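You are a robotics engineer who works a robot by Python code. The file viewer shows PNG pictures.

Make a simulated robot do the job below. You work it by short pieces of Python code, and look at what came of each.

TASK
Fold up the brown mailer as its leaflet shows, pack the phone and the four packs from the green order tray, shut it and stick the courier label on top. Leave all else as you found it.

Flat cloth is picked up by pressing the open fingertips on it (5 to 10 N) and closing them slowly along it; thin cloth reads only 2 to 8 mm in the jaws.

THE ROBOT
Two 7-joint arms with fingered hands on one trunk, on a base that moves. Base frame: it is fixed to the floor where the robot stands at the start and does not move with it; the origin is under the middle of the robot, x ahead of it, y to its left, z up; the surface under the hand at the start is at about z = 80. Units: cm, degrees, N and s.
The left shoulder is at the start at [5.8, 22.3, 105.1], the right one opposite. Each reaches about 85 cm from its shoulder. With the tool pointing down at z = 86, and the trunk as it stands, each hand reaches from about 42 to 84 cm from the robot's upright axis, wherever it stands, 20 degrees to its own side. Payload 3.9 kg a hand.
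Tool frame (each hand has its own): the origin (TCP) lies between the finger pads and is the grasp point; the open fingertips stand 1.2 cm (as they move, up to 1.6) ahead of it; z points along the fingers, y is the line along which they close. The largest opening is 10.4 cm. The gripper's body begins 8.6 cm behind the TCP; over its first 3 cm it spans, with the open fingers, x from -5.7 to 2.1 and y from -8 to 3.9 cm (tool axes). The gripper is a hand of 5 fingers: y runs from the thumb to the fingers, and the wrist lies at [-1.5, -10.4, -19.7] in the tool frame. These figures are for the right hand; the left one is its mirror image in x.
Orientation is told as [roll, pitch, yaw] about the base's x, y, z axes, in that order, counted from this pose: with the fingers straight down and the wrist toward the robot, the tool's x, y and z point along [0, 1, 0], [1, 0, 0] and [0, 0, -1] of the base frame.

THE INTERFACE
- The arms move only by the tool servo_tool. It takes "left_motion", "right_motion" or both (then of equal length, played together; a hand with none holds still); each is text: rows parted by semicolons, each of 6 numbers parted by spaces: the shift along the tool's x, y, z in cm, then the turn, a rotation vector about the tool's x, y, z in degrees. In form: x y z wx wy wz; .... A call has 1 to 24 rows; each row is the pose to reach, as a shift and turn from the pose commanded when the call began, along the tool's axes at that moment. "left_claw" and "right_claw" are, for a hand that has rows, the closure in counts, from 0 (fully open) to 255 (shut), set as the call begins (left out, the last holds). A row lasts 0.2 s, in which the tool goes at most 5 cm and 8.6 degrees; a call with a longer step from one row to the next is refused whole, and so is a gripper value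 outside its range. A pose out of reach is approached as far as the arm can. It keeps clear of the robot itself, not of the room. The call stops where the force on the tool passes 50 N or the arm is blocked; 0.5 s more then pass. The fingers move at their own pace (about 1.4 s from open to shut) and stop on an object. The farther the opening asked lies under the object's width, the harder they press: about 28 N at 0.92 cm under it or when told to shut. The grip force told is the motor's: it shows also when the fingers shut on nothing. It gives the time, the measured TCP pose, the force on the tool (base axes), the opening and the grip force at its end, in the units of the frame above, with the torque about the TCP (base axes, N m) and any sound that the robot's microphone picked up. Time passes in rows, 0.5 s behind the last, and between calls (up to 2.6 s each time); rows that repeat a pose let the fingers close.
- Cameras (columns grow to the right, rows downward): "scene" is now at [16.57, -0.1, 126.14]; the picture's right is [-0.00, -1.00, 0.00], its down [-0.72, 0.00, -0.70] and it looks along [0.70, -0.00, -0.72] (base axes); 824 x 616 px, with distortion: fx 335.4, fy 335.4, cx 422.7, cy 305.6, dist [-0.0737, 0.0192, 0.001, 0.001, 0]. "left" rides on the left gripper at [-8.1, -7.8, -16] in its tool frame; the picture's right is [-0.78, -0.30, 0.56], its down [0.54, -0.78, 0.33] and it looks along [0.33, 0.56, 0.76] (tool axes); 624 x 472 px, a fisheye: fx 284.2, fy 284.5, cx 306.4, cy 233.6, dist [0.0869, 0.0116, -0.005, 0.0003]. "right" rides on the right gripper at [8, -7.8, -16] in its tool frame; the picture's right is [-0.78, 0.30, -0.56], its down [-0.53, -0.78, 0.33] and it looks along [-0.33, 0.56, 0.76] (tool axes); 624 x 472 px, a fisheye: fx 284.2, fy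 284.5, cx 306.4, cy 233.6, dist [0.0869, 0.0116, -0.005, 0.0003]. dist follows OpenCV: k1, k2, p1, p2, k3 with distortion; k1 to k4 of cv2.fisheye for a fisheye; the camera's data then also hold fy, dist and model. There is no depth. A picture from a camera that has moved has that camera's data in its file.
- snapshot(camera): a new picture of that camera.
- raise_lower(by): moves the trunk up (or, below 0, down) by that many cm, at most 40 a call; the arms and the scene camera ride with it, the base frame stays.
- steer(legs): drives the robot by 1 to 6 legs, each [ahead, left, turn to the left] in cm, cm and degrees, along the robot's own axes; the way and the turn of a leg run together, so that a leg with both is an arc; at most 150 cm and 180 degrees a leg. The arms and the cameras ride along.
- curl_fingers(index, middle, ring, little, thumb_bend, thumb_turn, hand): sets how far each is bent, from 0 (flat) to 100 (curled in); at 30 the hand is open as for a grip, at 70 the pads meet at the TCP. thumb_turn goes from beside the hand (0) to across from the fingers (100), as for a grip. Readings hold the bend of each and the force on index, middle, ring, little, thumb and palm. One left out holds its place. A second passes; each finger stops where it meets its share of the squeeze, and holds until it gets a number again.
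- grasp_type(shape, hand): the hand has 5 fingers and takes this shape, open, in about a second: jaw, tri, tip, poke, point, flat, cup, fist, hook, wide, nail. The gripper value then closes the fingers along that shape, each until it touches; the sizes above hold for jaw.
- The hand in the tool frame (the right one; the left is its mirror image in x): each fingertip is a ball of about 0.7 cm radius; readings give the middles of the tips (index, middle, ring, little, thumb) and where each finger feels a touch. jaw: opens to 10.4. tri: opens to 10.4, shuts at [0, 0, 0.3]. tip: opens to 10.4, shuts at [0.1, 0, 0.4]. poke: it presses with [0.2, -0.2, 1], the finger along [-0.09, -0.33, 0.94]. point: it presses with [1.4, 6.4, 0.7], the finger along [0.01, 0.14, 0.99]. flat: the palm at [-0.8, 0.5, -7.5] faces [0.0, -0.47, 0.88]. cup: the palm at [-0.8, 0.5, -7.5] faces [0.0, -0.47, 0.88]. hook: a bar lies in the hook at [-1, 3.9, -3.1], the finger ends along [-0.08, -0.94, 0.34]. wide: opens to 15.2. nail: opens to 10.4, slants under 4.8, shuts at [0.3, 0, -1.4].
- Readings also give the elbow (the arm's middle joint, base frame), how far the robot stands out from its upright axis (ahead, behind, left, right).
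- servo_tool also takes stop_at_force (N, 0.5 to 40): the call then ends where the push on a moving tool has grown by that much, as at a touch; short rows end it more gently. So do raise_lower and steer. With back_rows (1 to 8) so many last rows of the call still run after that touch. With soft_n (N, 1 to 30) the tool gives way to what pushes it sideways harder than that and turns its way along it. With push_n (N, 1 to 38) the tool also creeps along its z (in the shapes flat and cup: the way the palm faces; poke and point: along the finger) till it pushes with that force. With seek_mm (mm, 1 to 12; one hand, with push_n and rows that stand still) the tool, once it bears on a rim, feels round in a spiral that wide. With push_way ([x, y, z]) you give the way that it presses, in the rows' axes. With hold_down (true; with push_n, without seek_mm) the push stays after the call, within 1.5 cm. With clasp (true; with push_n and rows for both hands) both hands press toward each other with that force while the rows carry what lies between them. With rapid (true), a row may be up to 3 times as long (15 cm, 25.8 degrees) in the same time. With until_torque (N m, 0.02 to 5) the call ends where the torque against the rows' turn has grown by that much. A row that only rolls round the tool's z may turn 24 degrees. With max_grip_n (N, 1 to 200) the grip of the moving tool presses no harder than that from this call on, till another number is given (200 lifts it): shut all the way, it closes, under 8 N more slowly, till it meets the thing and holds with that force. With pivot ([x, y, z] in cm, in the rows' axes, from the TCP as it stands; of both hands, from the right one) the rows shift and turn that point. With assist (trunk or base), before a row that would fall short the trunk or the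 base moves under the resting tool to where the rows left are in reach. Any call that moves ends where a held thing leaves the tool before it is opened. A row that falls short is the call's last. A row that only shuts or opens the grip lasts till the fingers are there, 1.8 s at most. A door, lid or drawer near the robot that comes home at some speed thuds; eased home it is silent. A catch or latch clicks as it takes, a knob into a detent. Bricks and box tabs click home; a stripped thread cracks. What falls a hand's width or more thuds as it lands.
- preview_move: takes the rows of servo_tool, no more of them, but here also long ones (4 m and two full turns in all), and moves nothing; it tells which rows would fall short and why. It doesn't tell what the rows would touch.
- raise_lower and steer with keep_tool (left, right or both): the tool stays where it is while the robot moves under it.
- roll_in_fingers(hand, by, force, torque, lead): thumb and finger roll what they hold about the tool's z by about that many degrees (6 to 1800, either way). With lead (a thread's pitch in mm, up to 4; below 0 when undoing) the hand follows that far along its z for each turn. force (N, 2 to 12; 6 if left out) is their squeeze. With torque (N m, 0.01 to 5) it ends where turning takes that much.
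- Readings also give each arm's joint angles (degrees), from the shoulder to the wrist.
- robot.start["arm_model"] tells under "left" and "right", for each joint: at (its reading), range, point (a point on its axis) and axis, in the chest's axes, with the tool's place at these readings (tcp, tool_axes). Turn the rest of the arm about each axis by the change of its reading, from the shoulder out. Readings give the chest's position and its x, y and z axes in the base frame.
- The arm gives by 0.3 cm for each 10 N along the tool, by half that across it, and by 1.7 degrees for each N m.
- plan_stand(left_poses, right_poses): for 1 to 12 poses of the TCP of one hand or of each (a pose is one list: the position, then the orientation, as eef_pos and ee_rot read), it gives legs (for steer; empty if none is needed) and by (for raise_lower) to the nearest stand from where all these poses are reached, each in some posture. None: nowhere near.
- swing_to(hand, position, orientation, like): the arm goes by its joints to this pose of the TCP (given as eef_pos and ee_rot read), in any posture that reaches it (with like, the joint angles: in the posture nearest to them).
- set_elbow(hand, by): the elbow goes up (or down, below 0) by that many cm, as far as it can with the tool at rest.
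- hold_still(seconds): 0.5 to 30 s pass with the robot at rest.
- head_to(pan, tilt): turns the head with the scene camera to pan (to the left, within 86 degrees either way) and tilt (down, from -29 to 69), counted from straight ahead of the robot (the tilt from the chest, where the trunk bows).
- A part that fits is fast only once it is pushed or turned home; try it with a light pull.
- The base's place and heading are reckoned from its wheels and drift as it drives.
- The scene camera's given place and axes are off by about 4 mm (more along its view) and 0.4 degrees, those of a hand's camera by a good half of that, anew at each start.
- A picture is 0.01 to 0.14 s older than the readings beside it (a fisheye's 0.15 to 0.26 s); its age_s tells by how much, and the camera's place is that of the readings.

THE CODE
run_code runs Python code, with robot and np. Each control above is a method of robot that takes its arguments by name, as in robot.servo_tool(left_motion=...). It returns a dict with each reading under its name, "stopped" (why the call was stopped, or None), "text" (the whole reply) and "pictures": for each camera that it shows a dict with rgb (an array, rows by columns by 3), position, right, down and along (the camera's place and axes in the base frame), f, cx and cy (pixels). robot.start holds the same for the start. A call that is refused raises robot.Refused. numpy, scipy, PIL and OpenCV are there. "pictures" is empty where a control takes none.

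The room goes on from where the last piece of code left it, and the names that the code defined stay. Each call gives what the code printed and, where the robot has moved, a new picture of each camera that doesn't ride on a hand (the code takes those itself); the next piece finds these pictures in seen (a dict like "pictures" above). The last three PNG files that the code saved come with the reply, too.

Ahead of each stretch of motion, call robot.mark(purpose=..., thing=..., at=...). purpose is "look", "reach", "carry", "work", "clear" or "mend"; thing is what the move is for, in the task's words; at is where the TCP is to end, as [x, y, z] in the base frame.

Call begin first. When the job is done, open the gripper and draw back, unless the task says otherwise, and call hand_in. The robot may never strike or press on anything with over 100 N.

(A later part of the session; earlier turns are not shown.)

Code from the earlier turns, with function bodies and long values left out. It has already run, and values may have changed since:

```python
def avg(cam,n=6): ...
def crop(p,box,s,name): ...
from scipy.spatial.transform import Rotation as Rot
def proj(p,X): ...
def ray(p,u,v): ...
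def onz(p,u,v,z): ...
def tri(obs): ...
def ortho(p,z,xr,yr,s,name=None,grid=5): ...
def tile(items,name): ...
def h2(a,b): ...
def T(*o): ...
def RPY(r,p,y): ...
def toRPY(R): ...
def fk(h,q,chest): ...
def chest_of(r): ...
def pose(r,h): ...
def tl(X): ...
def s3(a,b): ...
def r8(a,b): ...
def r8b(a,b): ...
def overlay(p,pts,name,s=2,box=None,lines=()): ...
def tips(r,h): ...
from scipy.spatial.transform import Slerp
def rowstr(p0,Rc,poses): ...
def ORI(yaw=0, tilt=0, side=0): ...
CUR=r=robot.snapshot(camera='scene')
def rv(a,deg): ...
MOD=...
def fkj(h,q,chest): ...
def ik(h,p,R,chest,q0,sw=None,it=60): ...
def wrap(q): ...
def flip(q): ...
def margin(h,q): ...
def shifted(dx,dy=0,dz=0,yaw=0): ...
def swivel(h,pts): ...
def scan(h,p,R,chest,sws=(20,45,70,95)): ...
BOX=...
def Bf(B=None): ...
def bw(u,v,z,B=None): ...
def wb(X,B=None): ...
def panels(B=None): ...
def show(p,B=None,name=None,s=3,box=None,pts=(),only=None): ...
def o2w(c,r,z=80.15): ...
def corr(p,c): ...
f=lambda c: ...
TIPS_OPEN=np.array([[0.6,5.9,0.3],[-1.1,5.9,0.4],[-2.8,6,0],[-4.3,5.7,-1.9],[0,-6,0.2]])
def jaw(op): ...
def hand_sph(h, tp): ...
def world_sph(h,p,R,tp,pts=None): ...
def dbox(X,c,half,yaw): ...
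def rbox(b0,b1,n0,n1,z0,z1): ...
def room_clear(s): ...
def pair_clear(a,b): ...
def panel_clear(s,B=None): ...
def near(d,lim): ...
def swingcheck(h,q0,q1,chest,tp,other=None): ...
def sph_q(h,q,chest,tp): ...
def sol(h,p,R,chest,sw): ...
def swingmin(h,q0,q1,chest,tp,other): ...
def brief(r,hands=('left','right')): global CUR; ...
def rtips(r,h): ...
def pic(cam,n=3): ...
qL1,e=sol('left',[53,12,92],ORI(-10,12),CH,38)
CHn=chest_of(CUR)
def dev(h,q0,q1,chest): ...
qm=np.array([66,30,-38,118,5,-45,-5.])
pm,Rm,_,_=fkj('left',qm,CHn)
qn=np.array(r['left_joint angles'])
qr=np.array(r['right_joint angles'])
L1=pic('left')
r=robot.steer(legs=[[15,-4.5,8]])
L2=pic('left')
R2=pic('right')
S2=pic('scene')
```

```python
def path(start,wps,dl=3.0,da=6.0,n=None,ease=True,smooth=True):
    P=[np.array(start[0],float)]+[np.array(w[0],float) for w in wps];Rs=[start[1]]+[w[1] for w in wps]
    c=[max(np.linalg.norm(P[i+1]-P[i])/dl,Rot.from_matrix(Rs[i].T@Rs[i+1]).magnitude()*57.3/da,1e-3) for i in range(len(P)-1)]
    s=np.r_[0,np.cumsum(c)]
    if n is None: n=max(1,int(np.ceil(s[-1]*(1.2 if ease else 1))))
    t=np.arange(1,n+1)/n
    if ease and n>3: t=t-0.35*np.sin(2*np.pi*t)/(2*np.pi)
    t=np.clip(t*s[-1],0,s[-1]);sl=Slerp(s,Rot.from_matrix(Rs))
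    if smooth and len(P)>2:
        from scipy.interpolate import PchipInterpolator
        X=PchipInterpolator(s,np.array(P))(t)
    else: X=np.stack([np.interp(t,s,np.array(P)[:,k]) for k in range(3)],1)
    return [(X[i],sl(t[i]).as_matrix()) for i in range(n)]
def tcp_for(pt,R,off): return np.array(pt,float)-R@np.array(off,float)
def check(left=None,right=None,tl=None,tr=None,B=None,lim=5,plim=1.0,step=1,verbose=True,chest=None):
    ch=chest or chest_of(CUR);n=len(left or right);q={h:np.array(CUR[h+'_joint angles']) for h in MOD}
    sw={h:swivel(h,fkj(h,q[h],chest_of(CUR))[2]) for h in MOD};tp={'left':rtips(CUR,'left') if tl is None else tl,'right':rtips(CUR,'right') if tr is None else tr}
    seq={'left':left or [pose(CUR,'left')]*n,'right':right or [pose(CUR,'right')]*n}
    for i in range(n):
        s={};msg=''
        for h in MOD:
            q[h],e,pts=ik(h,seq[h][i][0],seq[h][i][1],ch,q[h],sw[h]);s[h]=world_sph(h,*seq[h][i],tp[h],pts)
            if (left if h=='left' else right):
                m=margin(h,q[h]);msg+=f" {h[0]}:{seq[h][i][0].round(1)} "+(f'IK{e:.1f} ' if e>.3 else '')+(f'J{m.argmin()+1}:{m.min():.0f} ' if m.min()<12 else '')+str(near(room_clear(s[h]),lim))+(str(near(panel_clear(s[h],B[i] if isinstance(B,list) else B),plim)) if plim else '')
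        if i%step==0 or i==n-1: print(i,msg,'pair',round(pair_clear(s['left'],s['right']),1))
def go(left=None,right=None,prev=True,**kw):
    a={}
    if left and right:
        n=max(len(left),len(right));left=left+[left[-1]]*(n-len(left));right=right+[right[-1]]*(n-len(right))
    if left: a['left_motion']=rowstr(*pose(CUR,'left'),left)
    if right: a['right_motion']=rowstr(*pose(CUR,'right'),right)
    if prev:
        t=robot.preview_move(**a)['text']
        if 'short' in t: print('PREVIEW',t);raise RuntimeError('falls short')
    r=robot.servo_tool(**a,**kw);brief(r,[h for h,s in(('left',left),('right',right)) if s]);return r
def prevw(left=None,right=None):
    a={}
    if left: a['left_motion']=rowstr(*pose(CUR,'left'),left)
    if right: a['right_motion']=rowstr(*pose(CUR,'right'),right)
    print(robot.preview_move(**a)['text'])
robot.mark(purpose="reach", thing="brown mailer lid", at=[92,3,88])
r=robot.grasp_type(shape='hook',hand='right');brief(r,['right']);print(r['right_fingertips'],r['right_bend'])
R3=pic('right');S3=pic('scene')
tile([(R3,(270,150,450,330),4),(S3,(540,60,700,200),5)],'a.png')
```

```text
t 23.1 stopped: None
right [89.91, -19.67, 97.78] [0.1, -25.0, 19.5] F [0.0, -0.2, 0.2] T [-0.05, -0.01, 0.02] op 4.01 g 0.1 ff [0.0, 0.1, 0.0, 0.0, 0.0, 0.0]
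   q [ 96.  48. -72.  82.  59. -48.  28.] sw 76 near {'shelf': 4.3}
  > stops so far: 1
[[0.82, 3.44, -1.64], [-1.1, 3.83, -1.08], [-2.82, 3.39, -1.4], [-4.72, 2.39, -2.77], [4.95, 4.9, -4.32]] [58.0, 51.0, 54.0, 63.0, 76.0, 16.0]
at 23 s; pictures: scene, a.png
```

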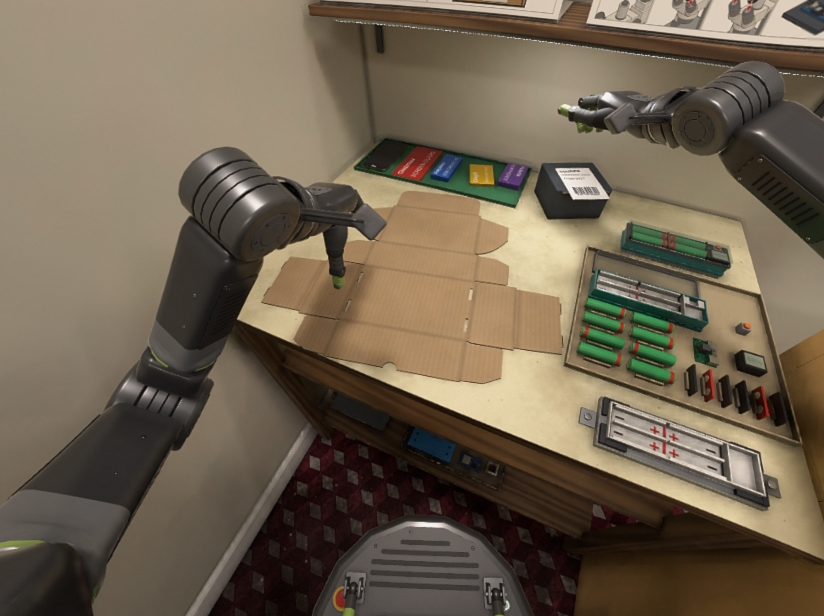

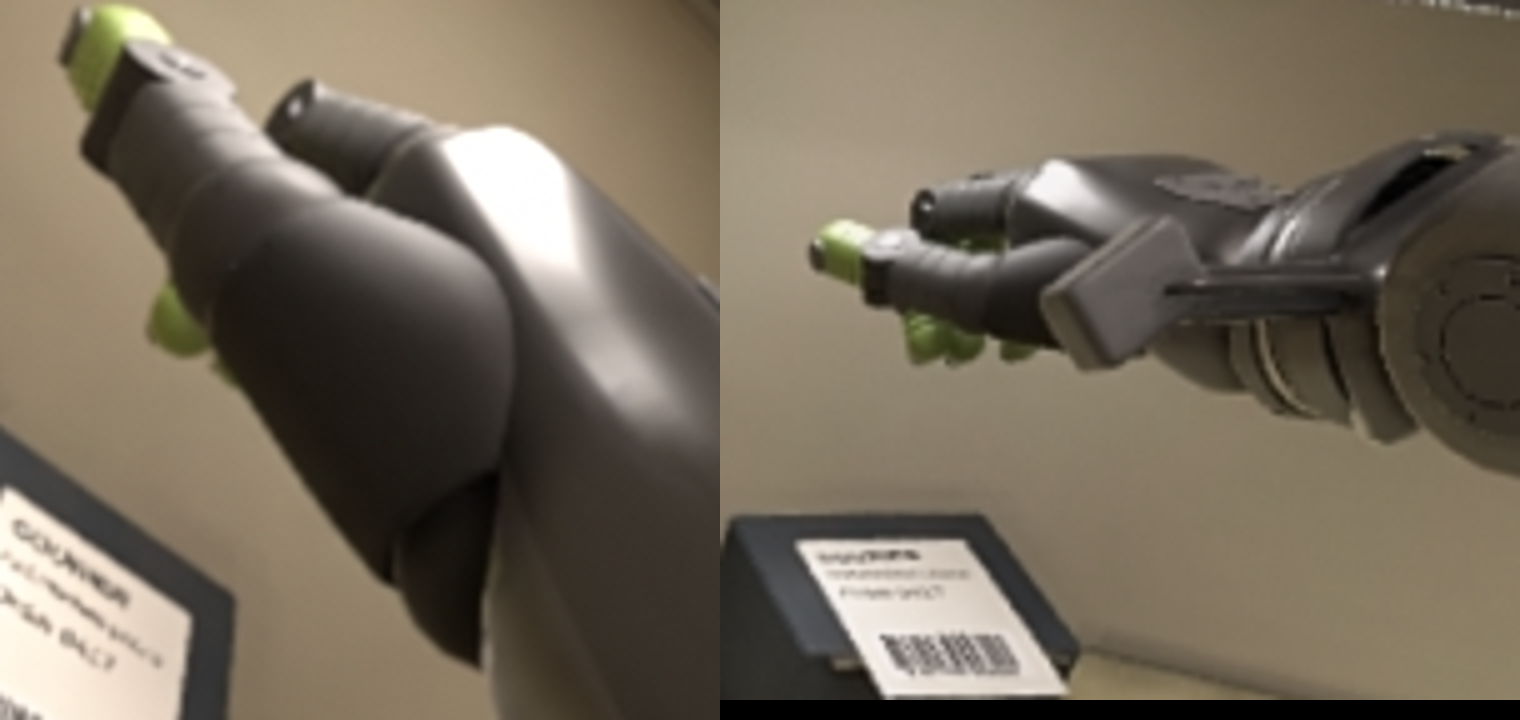

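```python
HOOK=rtips(CUR,'right');Rh=ORI(15,15,-13)
print(((HOOK-HOOK[0])@Rh.T).round(2))
RL=ORI(-2,3)
pl=path(pose(CUR,'left'),[(bw(-2.5,4,2.6),RL)],n=10)
pr_=path(pose(CUR,'right'),[(tcp_for([95,-4,91],Rh,HOOK[0]),Rh),(tcp_for([96,3,86],Rh,HOOK[0]),Rh)],n=10)
check(pl,pr_,tl=jaw(2),step=3,plim=2);prevw(pl,pr_)
B1=dict(BOX,x=61.6,y=9.7)
prevw(None,[(tcp_for(bw(33.8,-5,0.8,B1),Rh,HOOK[0]),Rh)])
```

```text
[[ 0.    0.    0.  ]
 [ 0.91 -1.82 -0.01]
 [ 0.74 -3.53  0.55]
 [-0.24 -5.39  2.  ]
 [-0.26  4.72  2.  ]]
0  l:[65.8 15.2 91.4] J6:10 {}{} r:[ 90.2 -18.2  96.9] {}{} pair 24.7
3  l:[65.4 14.  88.5] J6:10 {}{} r:[ 91.4 -11.9  92.8] {}{} pair 19.0
6  l:[65.  12.5 84.9] J6:11 {'table': 3.7}{} r:[92.7 -3.9 87.4] {}{} pair 11.5
9  l:[64.7 11.6 82.6] {'table': 1.5}{'base': (1.2, 28)} r:[93.4  1.1 83.7] {}{} pair 8.9
every row is in reach
left fingertips at the last pose, as now bent (base frame): [[70.6, 10.9, 82.6], [70.8, 12.6, 82.6], [70.9, 14.3, 83.0], [70.6, 15.8, 84.8], [58.9, 11.9, 82.1]]
right fingertips at the last pose, as now bent (base frame): [[95.9, 3.1, 86.1], [96.8, 1.3, 86.0], [96.7, -0.4, 86.7], [95.7, -2.2, 88.1], [95.7, 7.8, 88.1]]
every row is in reach
right fingertips at the last pose, as now bent (base frame): [[95.1, 3.4, 80.9], [96.0, 1.6, 80.8], [95.9, 0.0, 81.5], [94.9, -1.9, 82.9], [94.9, 8.1, 82.9]]
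at 23 s; pictures: scene
```

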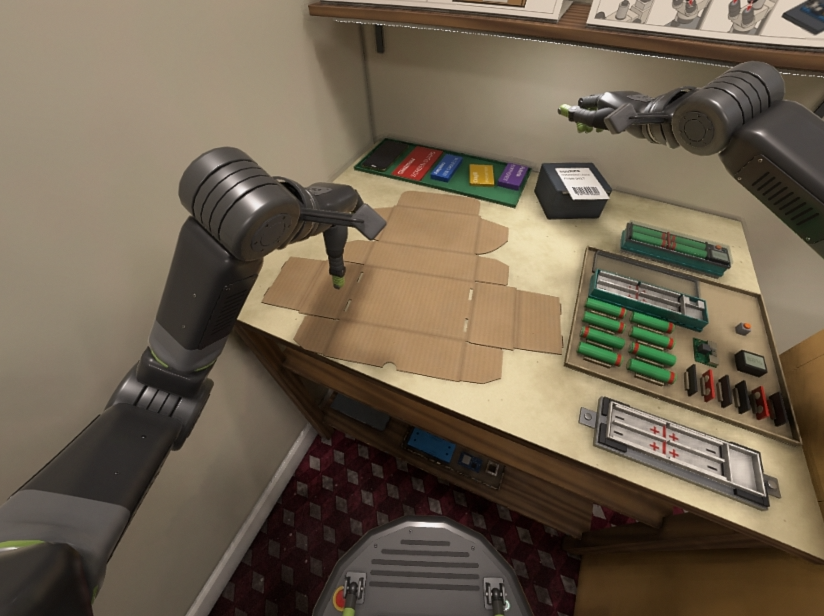

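```python
robot.mark(purpose="reach", thing="brown mailer", at=list(bw(-2.5,4,1.3)))
r=go(pl,pr_,left_claw=205);print(r['left_fingertips'])
p,R=pose(CUR,'left')
r=go([(p+[0,0,-0.3*i],R) for i in range(1,9)],stop_at_force=4);print(tips(r,'left').round(2))
```

```text
t 25.7 stopped: None
left [64.94, 11.77, 82.62] [0.0, -3.0, -2.0] F [-0.5, 0.0, -1.2] T [-0.01, 0.0, -0.03] op 2.06 g 0.0 ff [0.0, 0.0, 0.0, 0.0, 0.1, 0.0]
   q [  51.   18.  -37.  118.   21. -103.   37.] sw 36 near {'table': 1.5}
right [93.36, 1.48, 84.09] [-13.2, -14.9, 15.4] F [-0.2, 0.1, 0.0] T [0.01, 0.03, 0.01] op 4.01 g 0.1 ff [0.1, 0.0, 0.1, 0.0, 0.1, 0.0]
   q [ 92.   5. -82.  46.  35. -56.  44.] sw 80 near {'table': 5.6}
  > left joints allow a turn about the tool's z of: [220.0, -20.0]
  > right joints allow a turn about the tool's z of: [40.0, -40.0]
  > stops so far: 1
[[-0.59, 1.69, 0.37], [1.1, 1.7, 0.4], [2.75, 1.89, 0.01], [4.27, 1.94, -1.23], [0.03, -1.84, 0.32]]
t 27.3 stopped: stopped in row 6 (left hand): the force on the tool changed by as much as was asked; the commanded pose now lies on the row's line, as far along as the tool got
left [64.91, 11.71, 81.61] [-0.1, -3.1, -1.9] F [-0.3, 0.7, 0.4] T [-0.02, 0.01, -0.01] op 2.1 g 0.1 ff [0.0, 0.1, 0.1, 0.0, 1.0, 0.0]
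   q [  50.   19.  -38.  118.   20. -101.   37.] sw 36 near {'table': 0.4}
  > left_touch: [-, -, -, -, [-0.49, -2.17, 1.18]]
  > left joints allow a turn about the tool's z of: [200.0, -30.0]
  > stops so far: 1
  > stopped in row 6 (left hand): the force on the tool changed by as much as was asked; the commanded pose now lies on the row's line, as far along as the tool got
[[66.6  11.06 81.33]
 [66.66 12.75 81.3 ]
 [66.89 14.4  81.7 ]
 [66.92 15.92 82.94]
 [63.09 11.8  81.19]]
at 27 s; pictures: scene
```

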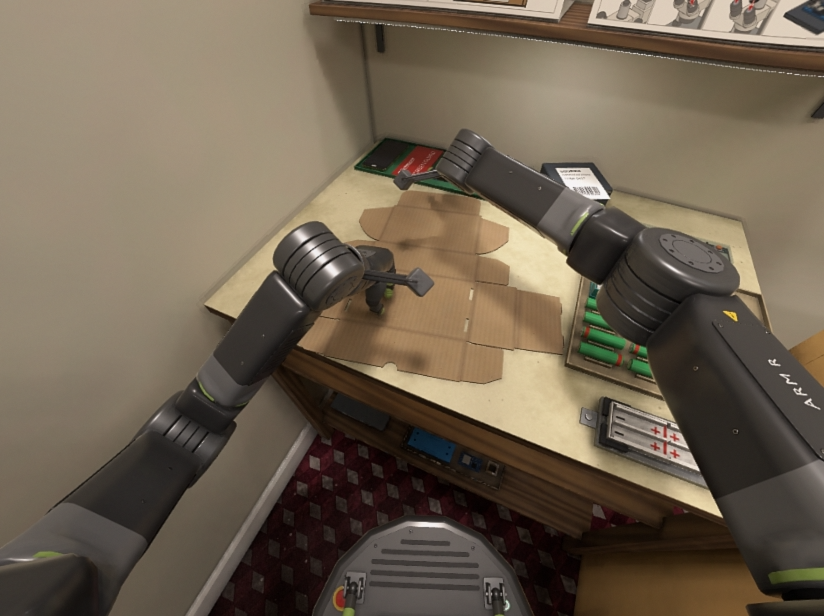

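```python
robot.mark(purpose="work", thing="brown mailer", at=[59.4,13.9,81.4])
p,R=pose(CUR,'left');RL=ORI(-2,0)
pl=[(p,R),(p,RL),(p,RL)]+path((p,RL),[(p+[-5.5,2.2,0],RL)],n=8)
r=go(pl,push_n=7);print(r['left_fingertips'])
L2=pic('left');R2=pic('right');S2=pic('scene')
B1=dict(BOX,x=61.56,y=9.67)
show(L2,B1,'a.png',2);show(R2,B1,'b.png',2);show(S2,B1,'c.png',4,(200,130,620,420))
```

```text
t 30.1 stopped: None
left [59.5, 13.75, 81.45] [-0.4, -0.4, -1.9] F [1.6, -1.7, 6.9] T [-0.02, 0.07, 0.03] op 2.22 g 0.0 ff [0.1, 1.8, 0.0, 0.0, 5.0, 0.0]
   q [  45.   23.  -34.  128.   24. -107.   39.] sw 37 near {'table': 0.4}
  > left_touch: [-, [0.91, 1.52, 1.21], -, -, [-0.53, -1.81, 1.06]]
  > left joints allow a turn about the tool's z of: [230.0, -20.0]
  > stops so far: 1
[[-0.56, 1.52, 0.31], [1.1, 1.81, 0.39], [2.75, 1.89, 0.01], [4.27, 1.94, -1.23], [-0.1, -1.67, 0.17]]
at 30 s; pictures: scene, a.png, b.png, c.png
```

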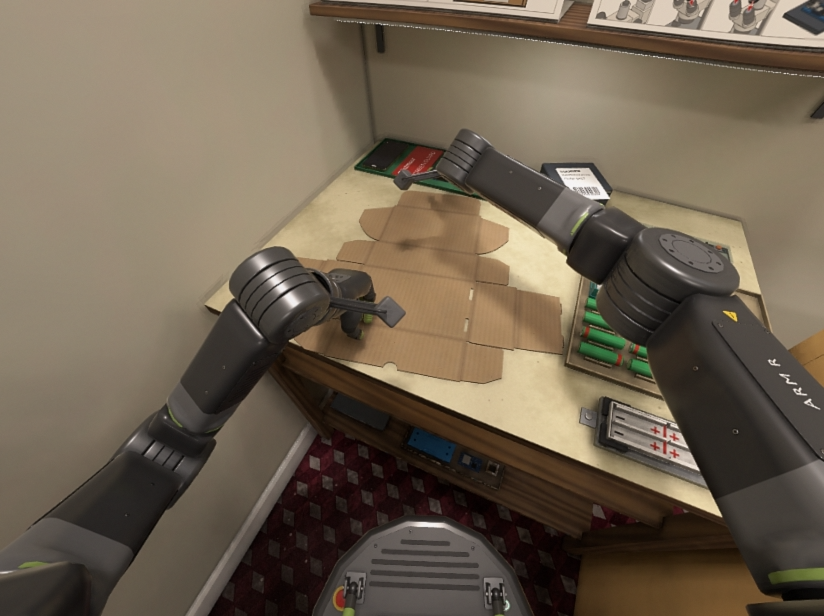

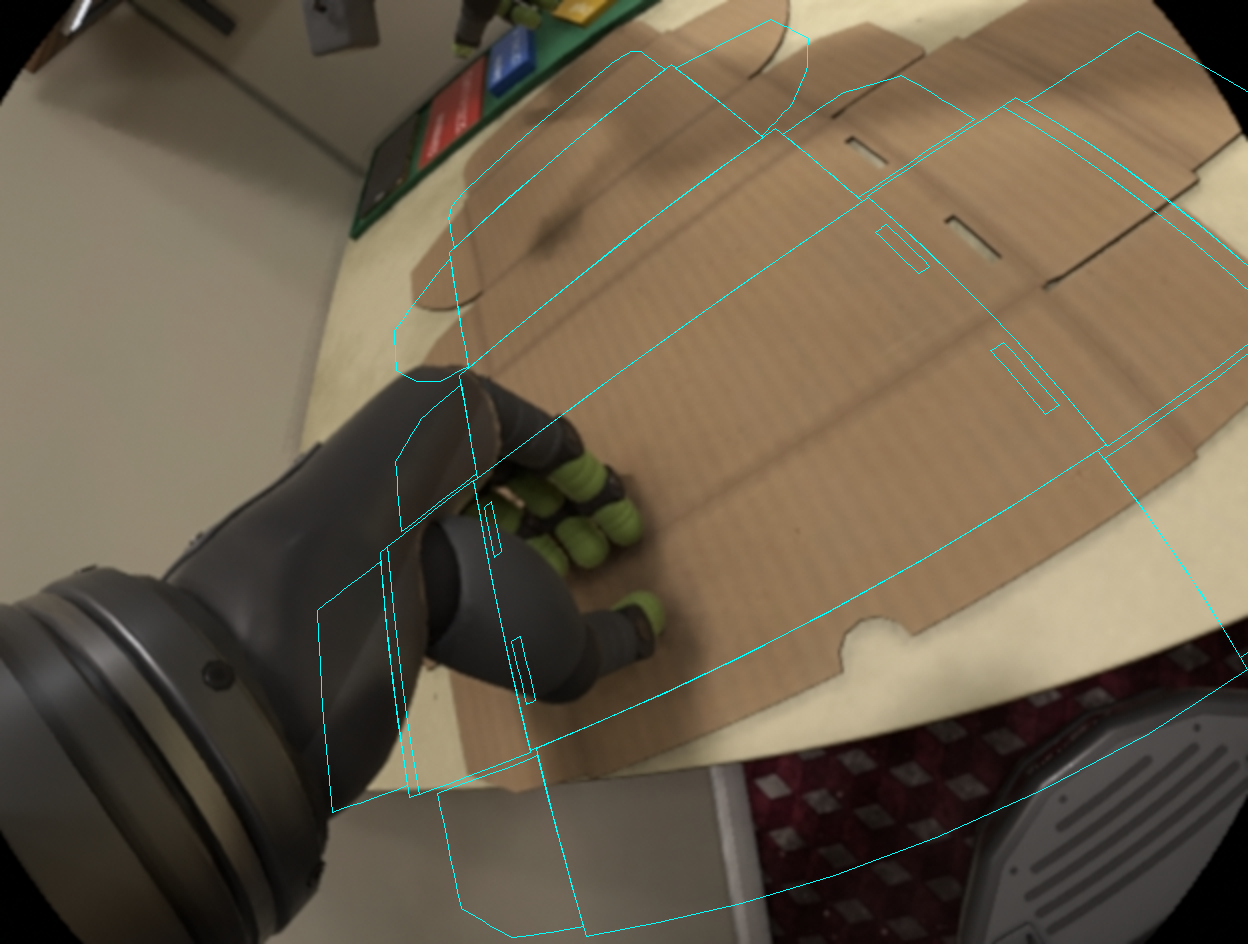

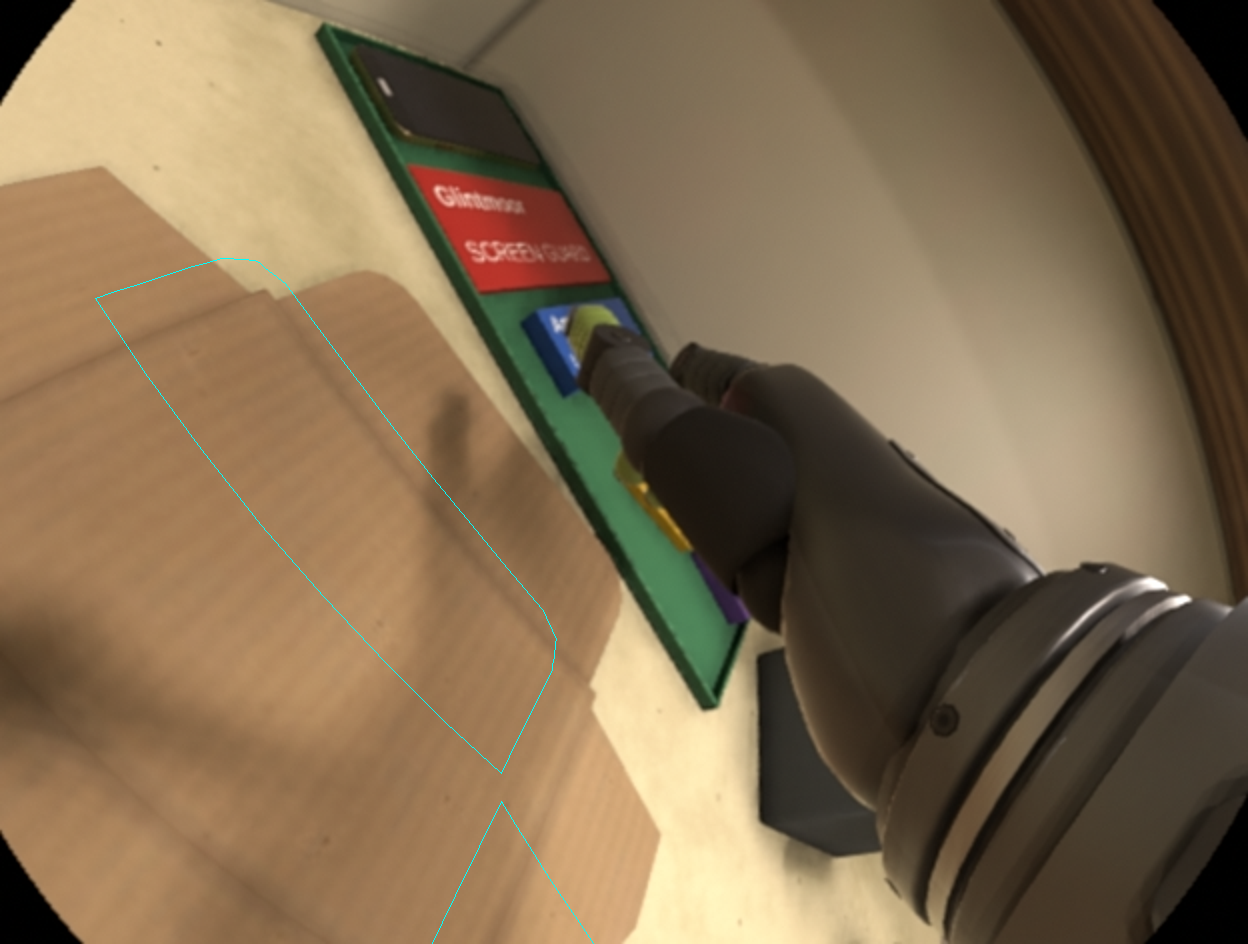

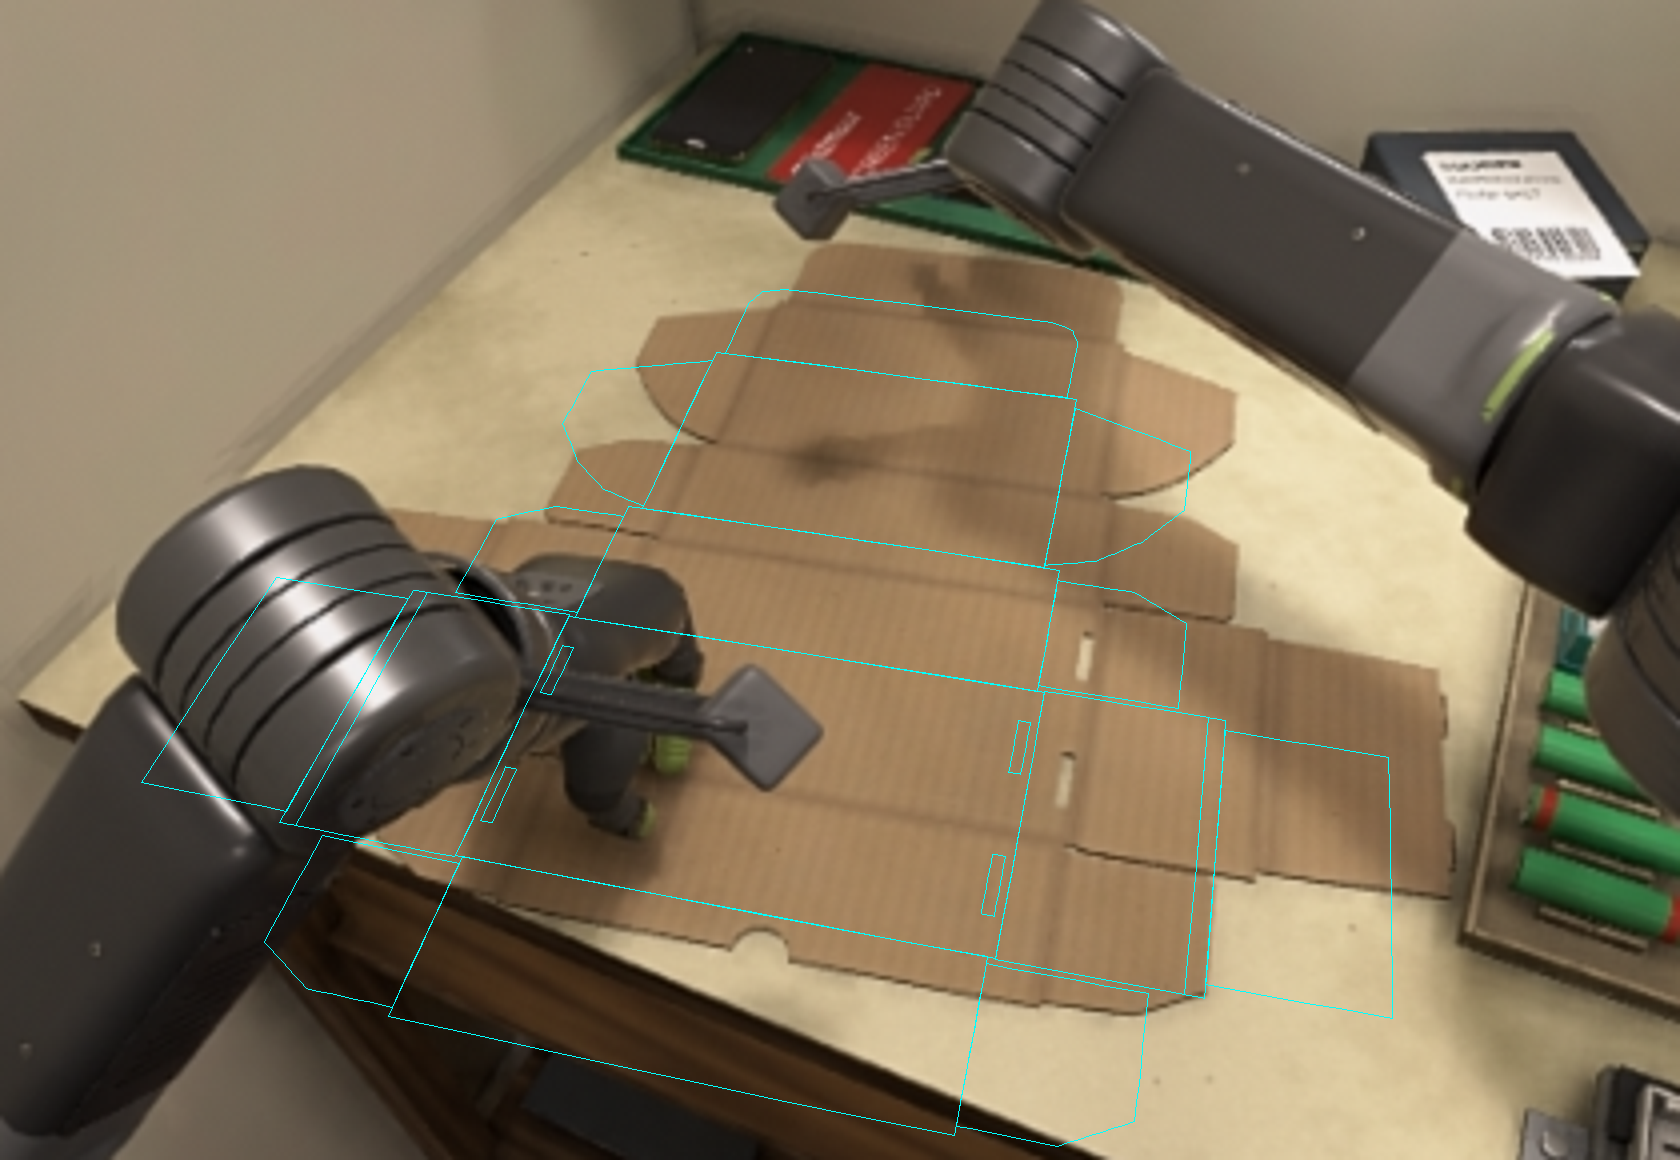

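```python
robot.mark(purpose="mend", thing="brown mailer", at=list(bw(-1.8,4,1.3)))
p,R=pose(CUR,'left');RL=ORI(-2,-1)
pl=path((p,R),[(p+[1,-.4,1.4],R),(bw(-1.8,4,2.4),RL)],n=6)
r=go(pl,left_claw=0)
p,R=pose(CUR,'left')
r=go([(p+[0,0,-0.25*i],R) for i in range(1,9)],stop_at_force=4);print(r['left_fingertips'],tips(r,'left').round(2))
```

```text
t 31.7 stopped: None
left [65.22, 11.65, 81.95] [0.5, 1.4, -1.9] F [0.1, -0.2, 0.7] T [0.02, 0.03, 0.01] op 9.76 g 0.1 ff [0.0, 0.1, 0.0, 0.1, 0.0, 0.0]
   q [  53.   17.  -37.  114.   23. -105.   36.] sw 36 near {'table': 0.7}
  > left joints allow a turn about the tool's z of: [190.0, -20.0]
  > stops so far: 1
t 33.6 stopped: stopped in row 5 (left hand): the force on the tool changed by as much as was asked; the commanded pose now lies on the row's line, as far along as the tool got
left [65.33, 11.69, 81.49] [0.5, 1.0, -1.7] F [-0.2, -0.2, 1.2] T [-0.01, -0.02, 0.03] op 9.75 g 0.1 ff [0.0, 1.0, 0.0, 0.1, 0.0, 0.0]
   q [  52.   17.  -37.  114.   22. -104.   36.] sw 36 near {'table': 0.3}
  > left_touch: [-, [0.69, 6.18, 1.26], -, -, -]
  > left joints allow a turn about the tool's z of: [190.0, -20.0]
  > stops so far: 1
  > stopped in row 5 (left hand): the force on the tool changed by as much as was asked; the commanded pose now lies on the row's line, as far along as the tool got
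[[-0.63, 5.86, 0.32], [1.13, 5.9, 0.37], [2.84, 6.04, 0.03], [4.3, 5.39, -1.89], [-0.03, -5.85, 0.21]] [[71.16 10.89 81.06]
 [71.25 12.65 81.03]
 [71.45 14.35 81.38]
 [70.88 15.81 83.32]
 [59.48 11.84 81.38]]
at 34 s; pictures: scene
```

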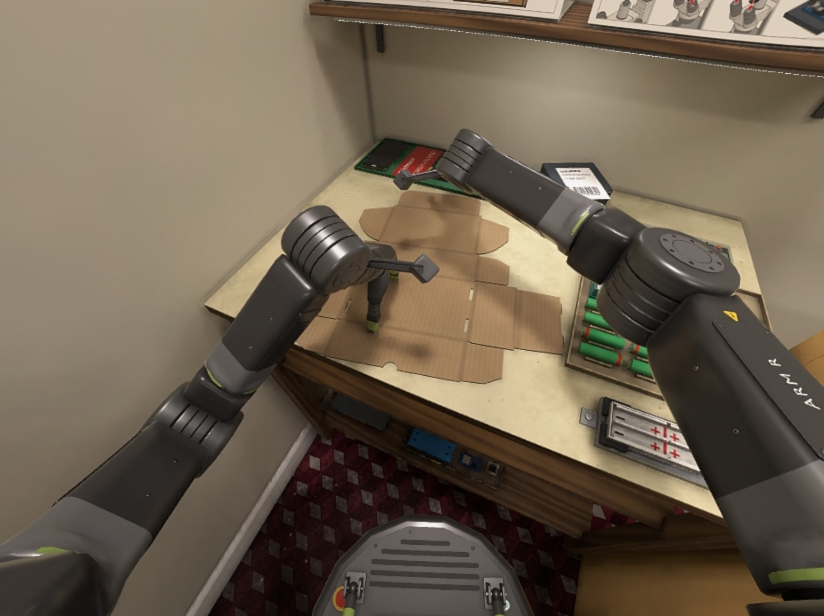

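```python
robot.mark(purpose="mend", thing="brown mailer", at=[63.5,11.7,81])
r=robot.curl_fingers(index=20,middle=18,ring=18,little=18,thumb_bend=30,thumb_turn=10,hand='left');brief(r,['left']);print(r['left_fingertips'],r['left_bend'])
PAD=rtips(CUR,'left');tl_=np.array(r['left_fingertips'])
for tlt in (5,10,15):
    print(tlt,((tl_-tl_[1])@ORI(0,tlt).T).round(2).tolist())
L2=pic('left');S2=pic('scene');tile([(L2,(150,100,450,400),3),(S2,(280,200,460,360),4)],'a.png')
```

```text
t 35.3 stopped: None
left [65.29, 11.64, 81.47] [0.2, 1.5, -2.2] F [0.1, -0.2, -0.8] T [0.04, 0.01, -0.02] op 12.54 g 0.1 ff [0.0, 0.0, 0.0, 0.0, 0.1, 0.0]
   q [  52.   17.  -37.  114.   23. -104.   36.] sw 36 near {'table': 0.7}
  > left_mean force: [-0.18, 0.04, 0.03]
  > right_mean force: [-0.08, 0.03, -0.04]
  > stops so far: 1
[[-0.75, 7.33, -0.4], [1.11, 7.83, -0.09], [2.92, 7.58, -0.63], [4.66, 6.48, -2.42], [-5.65, -5.94, -1.24]] [20.0, 18.0, 18.0, 19.0, 33.0, 59.0]
5 [[-0.53, -1.86, 0.27], [0.0, 0.0, 0.0], [-0.3, 1.81, 0.52], [-1.55, 3.55, 2.2], [-13.82, -6.76, -0.05]]
10 [[-0.55, -1.86, 0.22], [0.0, 0.0, 0.0], [-0.34, 1.81, 0.49], [-1.73, 3.55, 2.06], [-13.76, -6.76, -1.26]]
15 [[-0.56, -1.86, 0.17], [0.0, 0.0, 0.0], [-0.38, 1.81, 0.46], [-1.91, 3.55, 1.9], [-13.6, -6.76, -2.45]]
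at 35 s; pictures: scene, a.png
```

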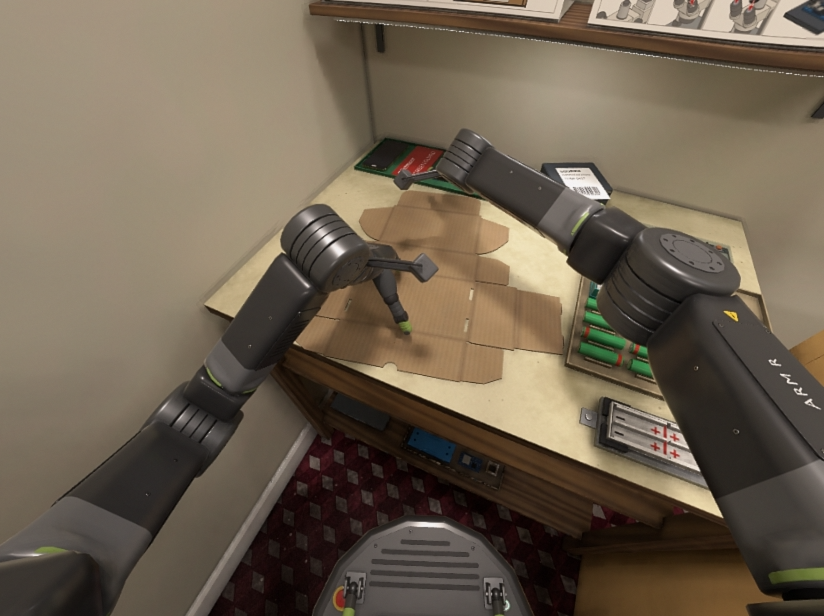

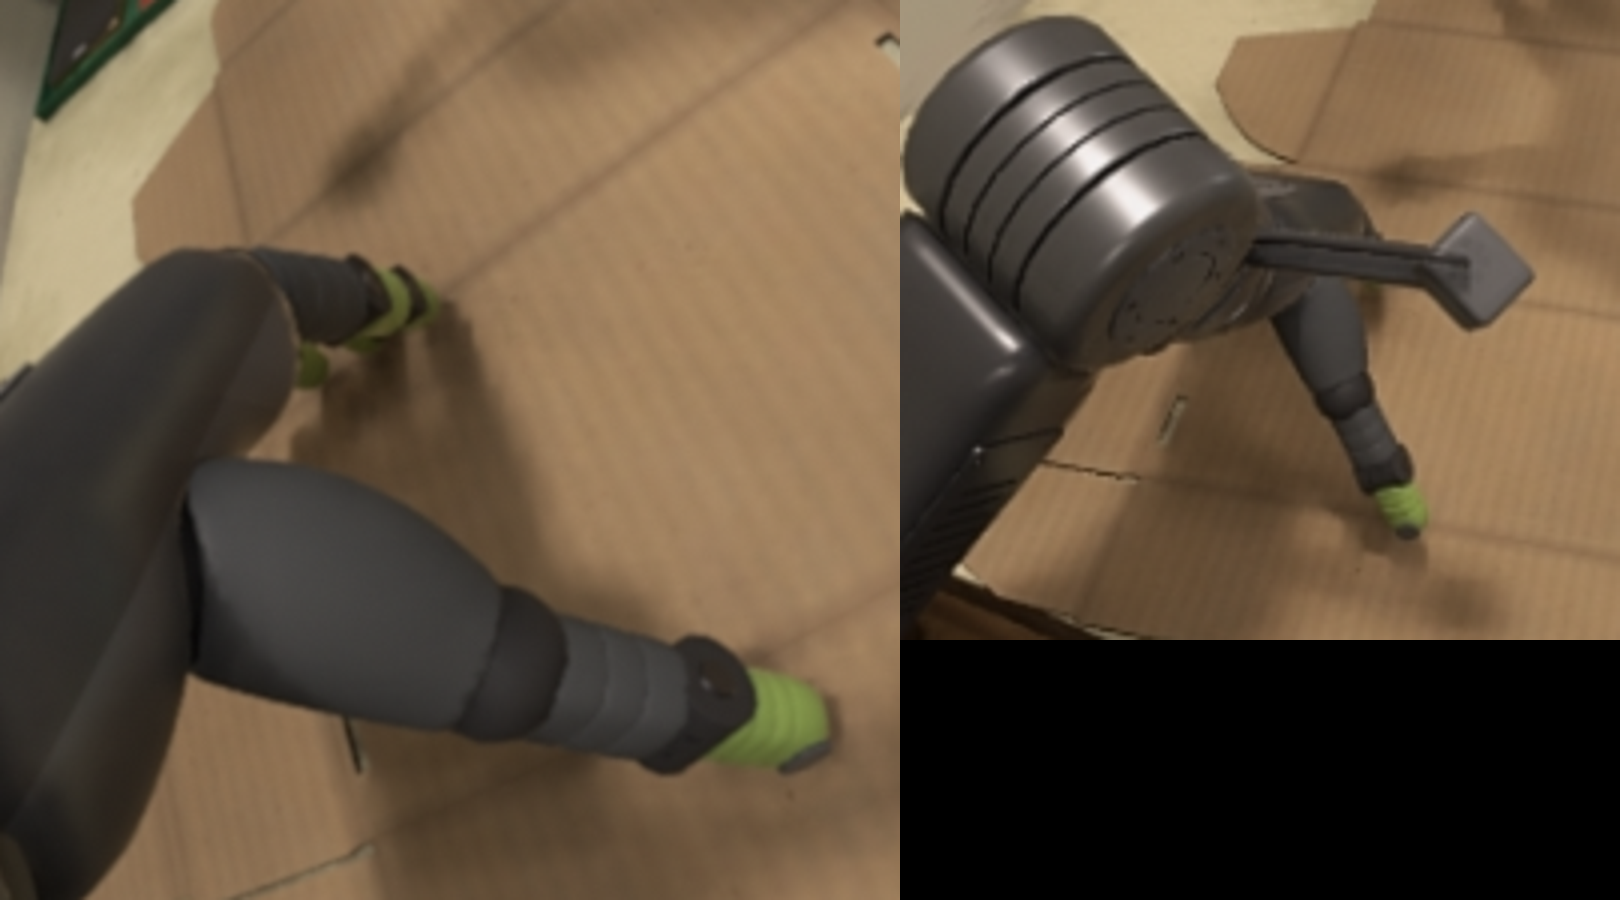

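```python
p,R=pose(CUR,'left');RL=ORI(-2,4)
a=tcp_for(bw(4.2,5,1.5),RL,tl_[1]);b=tcp_for(bw(4.2,5,0.3),RL,tl_[1])
pl=path((p,R),[(a,RL)],n=4)+[(a+(b-a)*i/5,RL) for i in range(1,6)]
r=go(pl,stop_at_force=4);print(r['left_fingertips'],r['left_bend'],tips(r,'left').round(2))
```

```text
t 37.9 stopped: stopped in row 9 (left hand): the force on the tool changed by as much as was asked; the commanded pose now lies on the row's line, as far along as the tool got
left [63.71, 11.36, 80.22] [0.2, -4.5, -1.8] F [0.0, 0.8, 1.9] T [0.04, -0.2, 0.01] op 14.27 g 1.4 ff [0.0, 2.0, 0.0, 0.1, 0.1, 0.0]
   q [  46.   20.  -39.  120.   17. -100.   38.] sw 36 near {'table': 0.1}
  > left_touch: [-, [1.1, 7.9, 0.54], -, -, -]
  > left joints allow a turn about the tool's z of: [230.0, -20.0]
  > stops so far: 1
  > stopped in row 9 (left hand): the force on the tool changed by as much as was asked; the commanded pose now lies on the row's line, as far along as the tool got
[[-0.75, 7.33, -0.4], [1.1, 7.89, 0.01], [2.92, 7.58, -0.63], [4.68, 6.57, -2.47], [-10.54, -3.53, -6.76]] [20.0, 18.0, 18.0, 17.0, 29.0, 11.0] [[70.96 10.38 81.19]
 [71.61 12.21 80.83]
 [71.3  14.04 81.45]
 [70.21 15.83 83.21]
 [59.33  0.93 86.65]]
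at 38 s; pictures: scene
```

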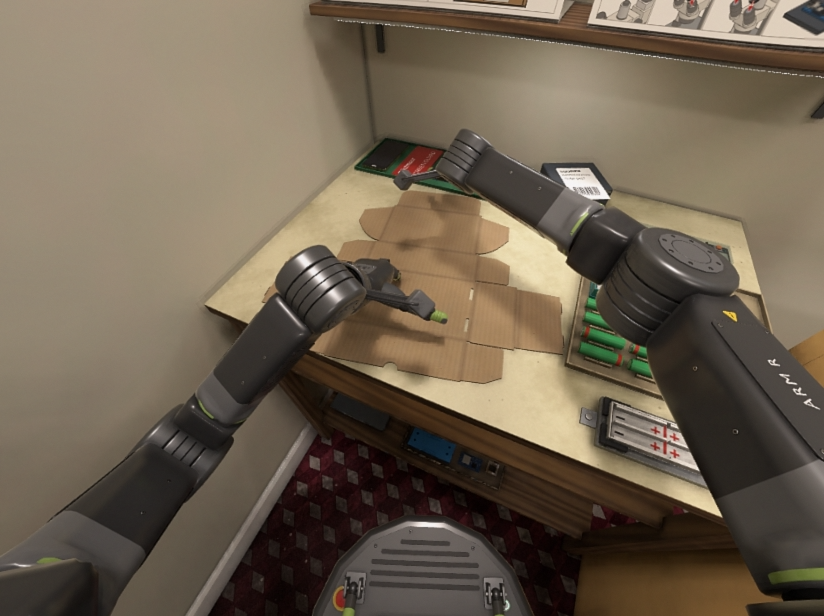

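```python
robot.mark(purpose="work", thing="brown mailer", at=[58.2,13.6,80.1])
p,R=pose(CUR,'left')
pl=[(p,R),(p,R),(p,R)]+path((p,R),[(p+[-5.5,2.2,0],R)],n=8)
r=go(pl,push_n=8,push_way=list(R.T@[0,0,-1]));print(r['left_fingertips'])
L2=pic('left');R2=pic('right');S2=pic('scene')
B1=dict(BOX,x=61.7,y=9.55)
show(L2,B1,'a.png',2);show(R2,B1,'b.png',2);show(S2,B1,'c.png',4,(200,130,620,420))
```

```text
t 40.6 stopped: None
left [58.18, 13.37, 79.85] [0.2, -5.7, -2.6] F [1.4, -4.2, 9.4] T [0.13, -0.84, -0.33] op 14.3 g 5.0 ff [0.0, 9.9, 0.0, 0.1, 0.0, 0.1]
   q [  39.   26.  -37.  133.   17. -101.   40.] sw 38 near {'table': 0.0}
  > left_touch: [-, [1.31, 8.26, 0.5], -, -, -]
  > left joints allow a turn about the tool's z of: [240.0, -20.0]
  > stops so far: 1
[[-0.75, 7.33, -0.4], [1.62, 7.94, -0.07], [2.92, 7.58, -0.63], [4.68, 6.57, -2.47], [-10.54, -3.53, -6.76]]
at 41 s; pictures: scene, a.png, b.png, c.png
```

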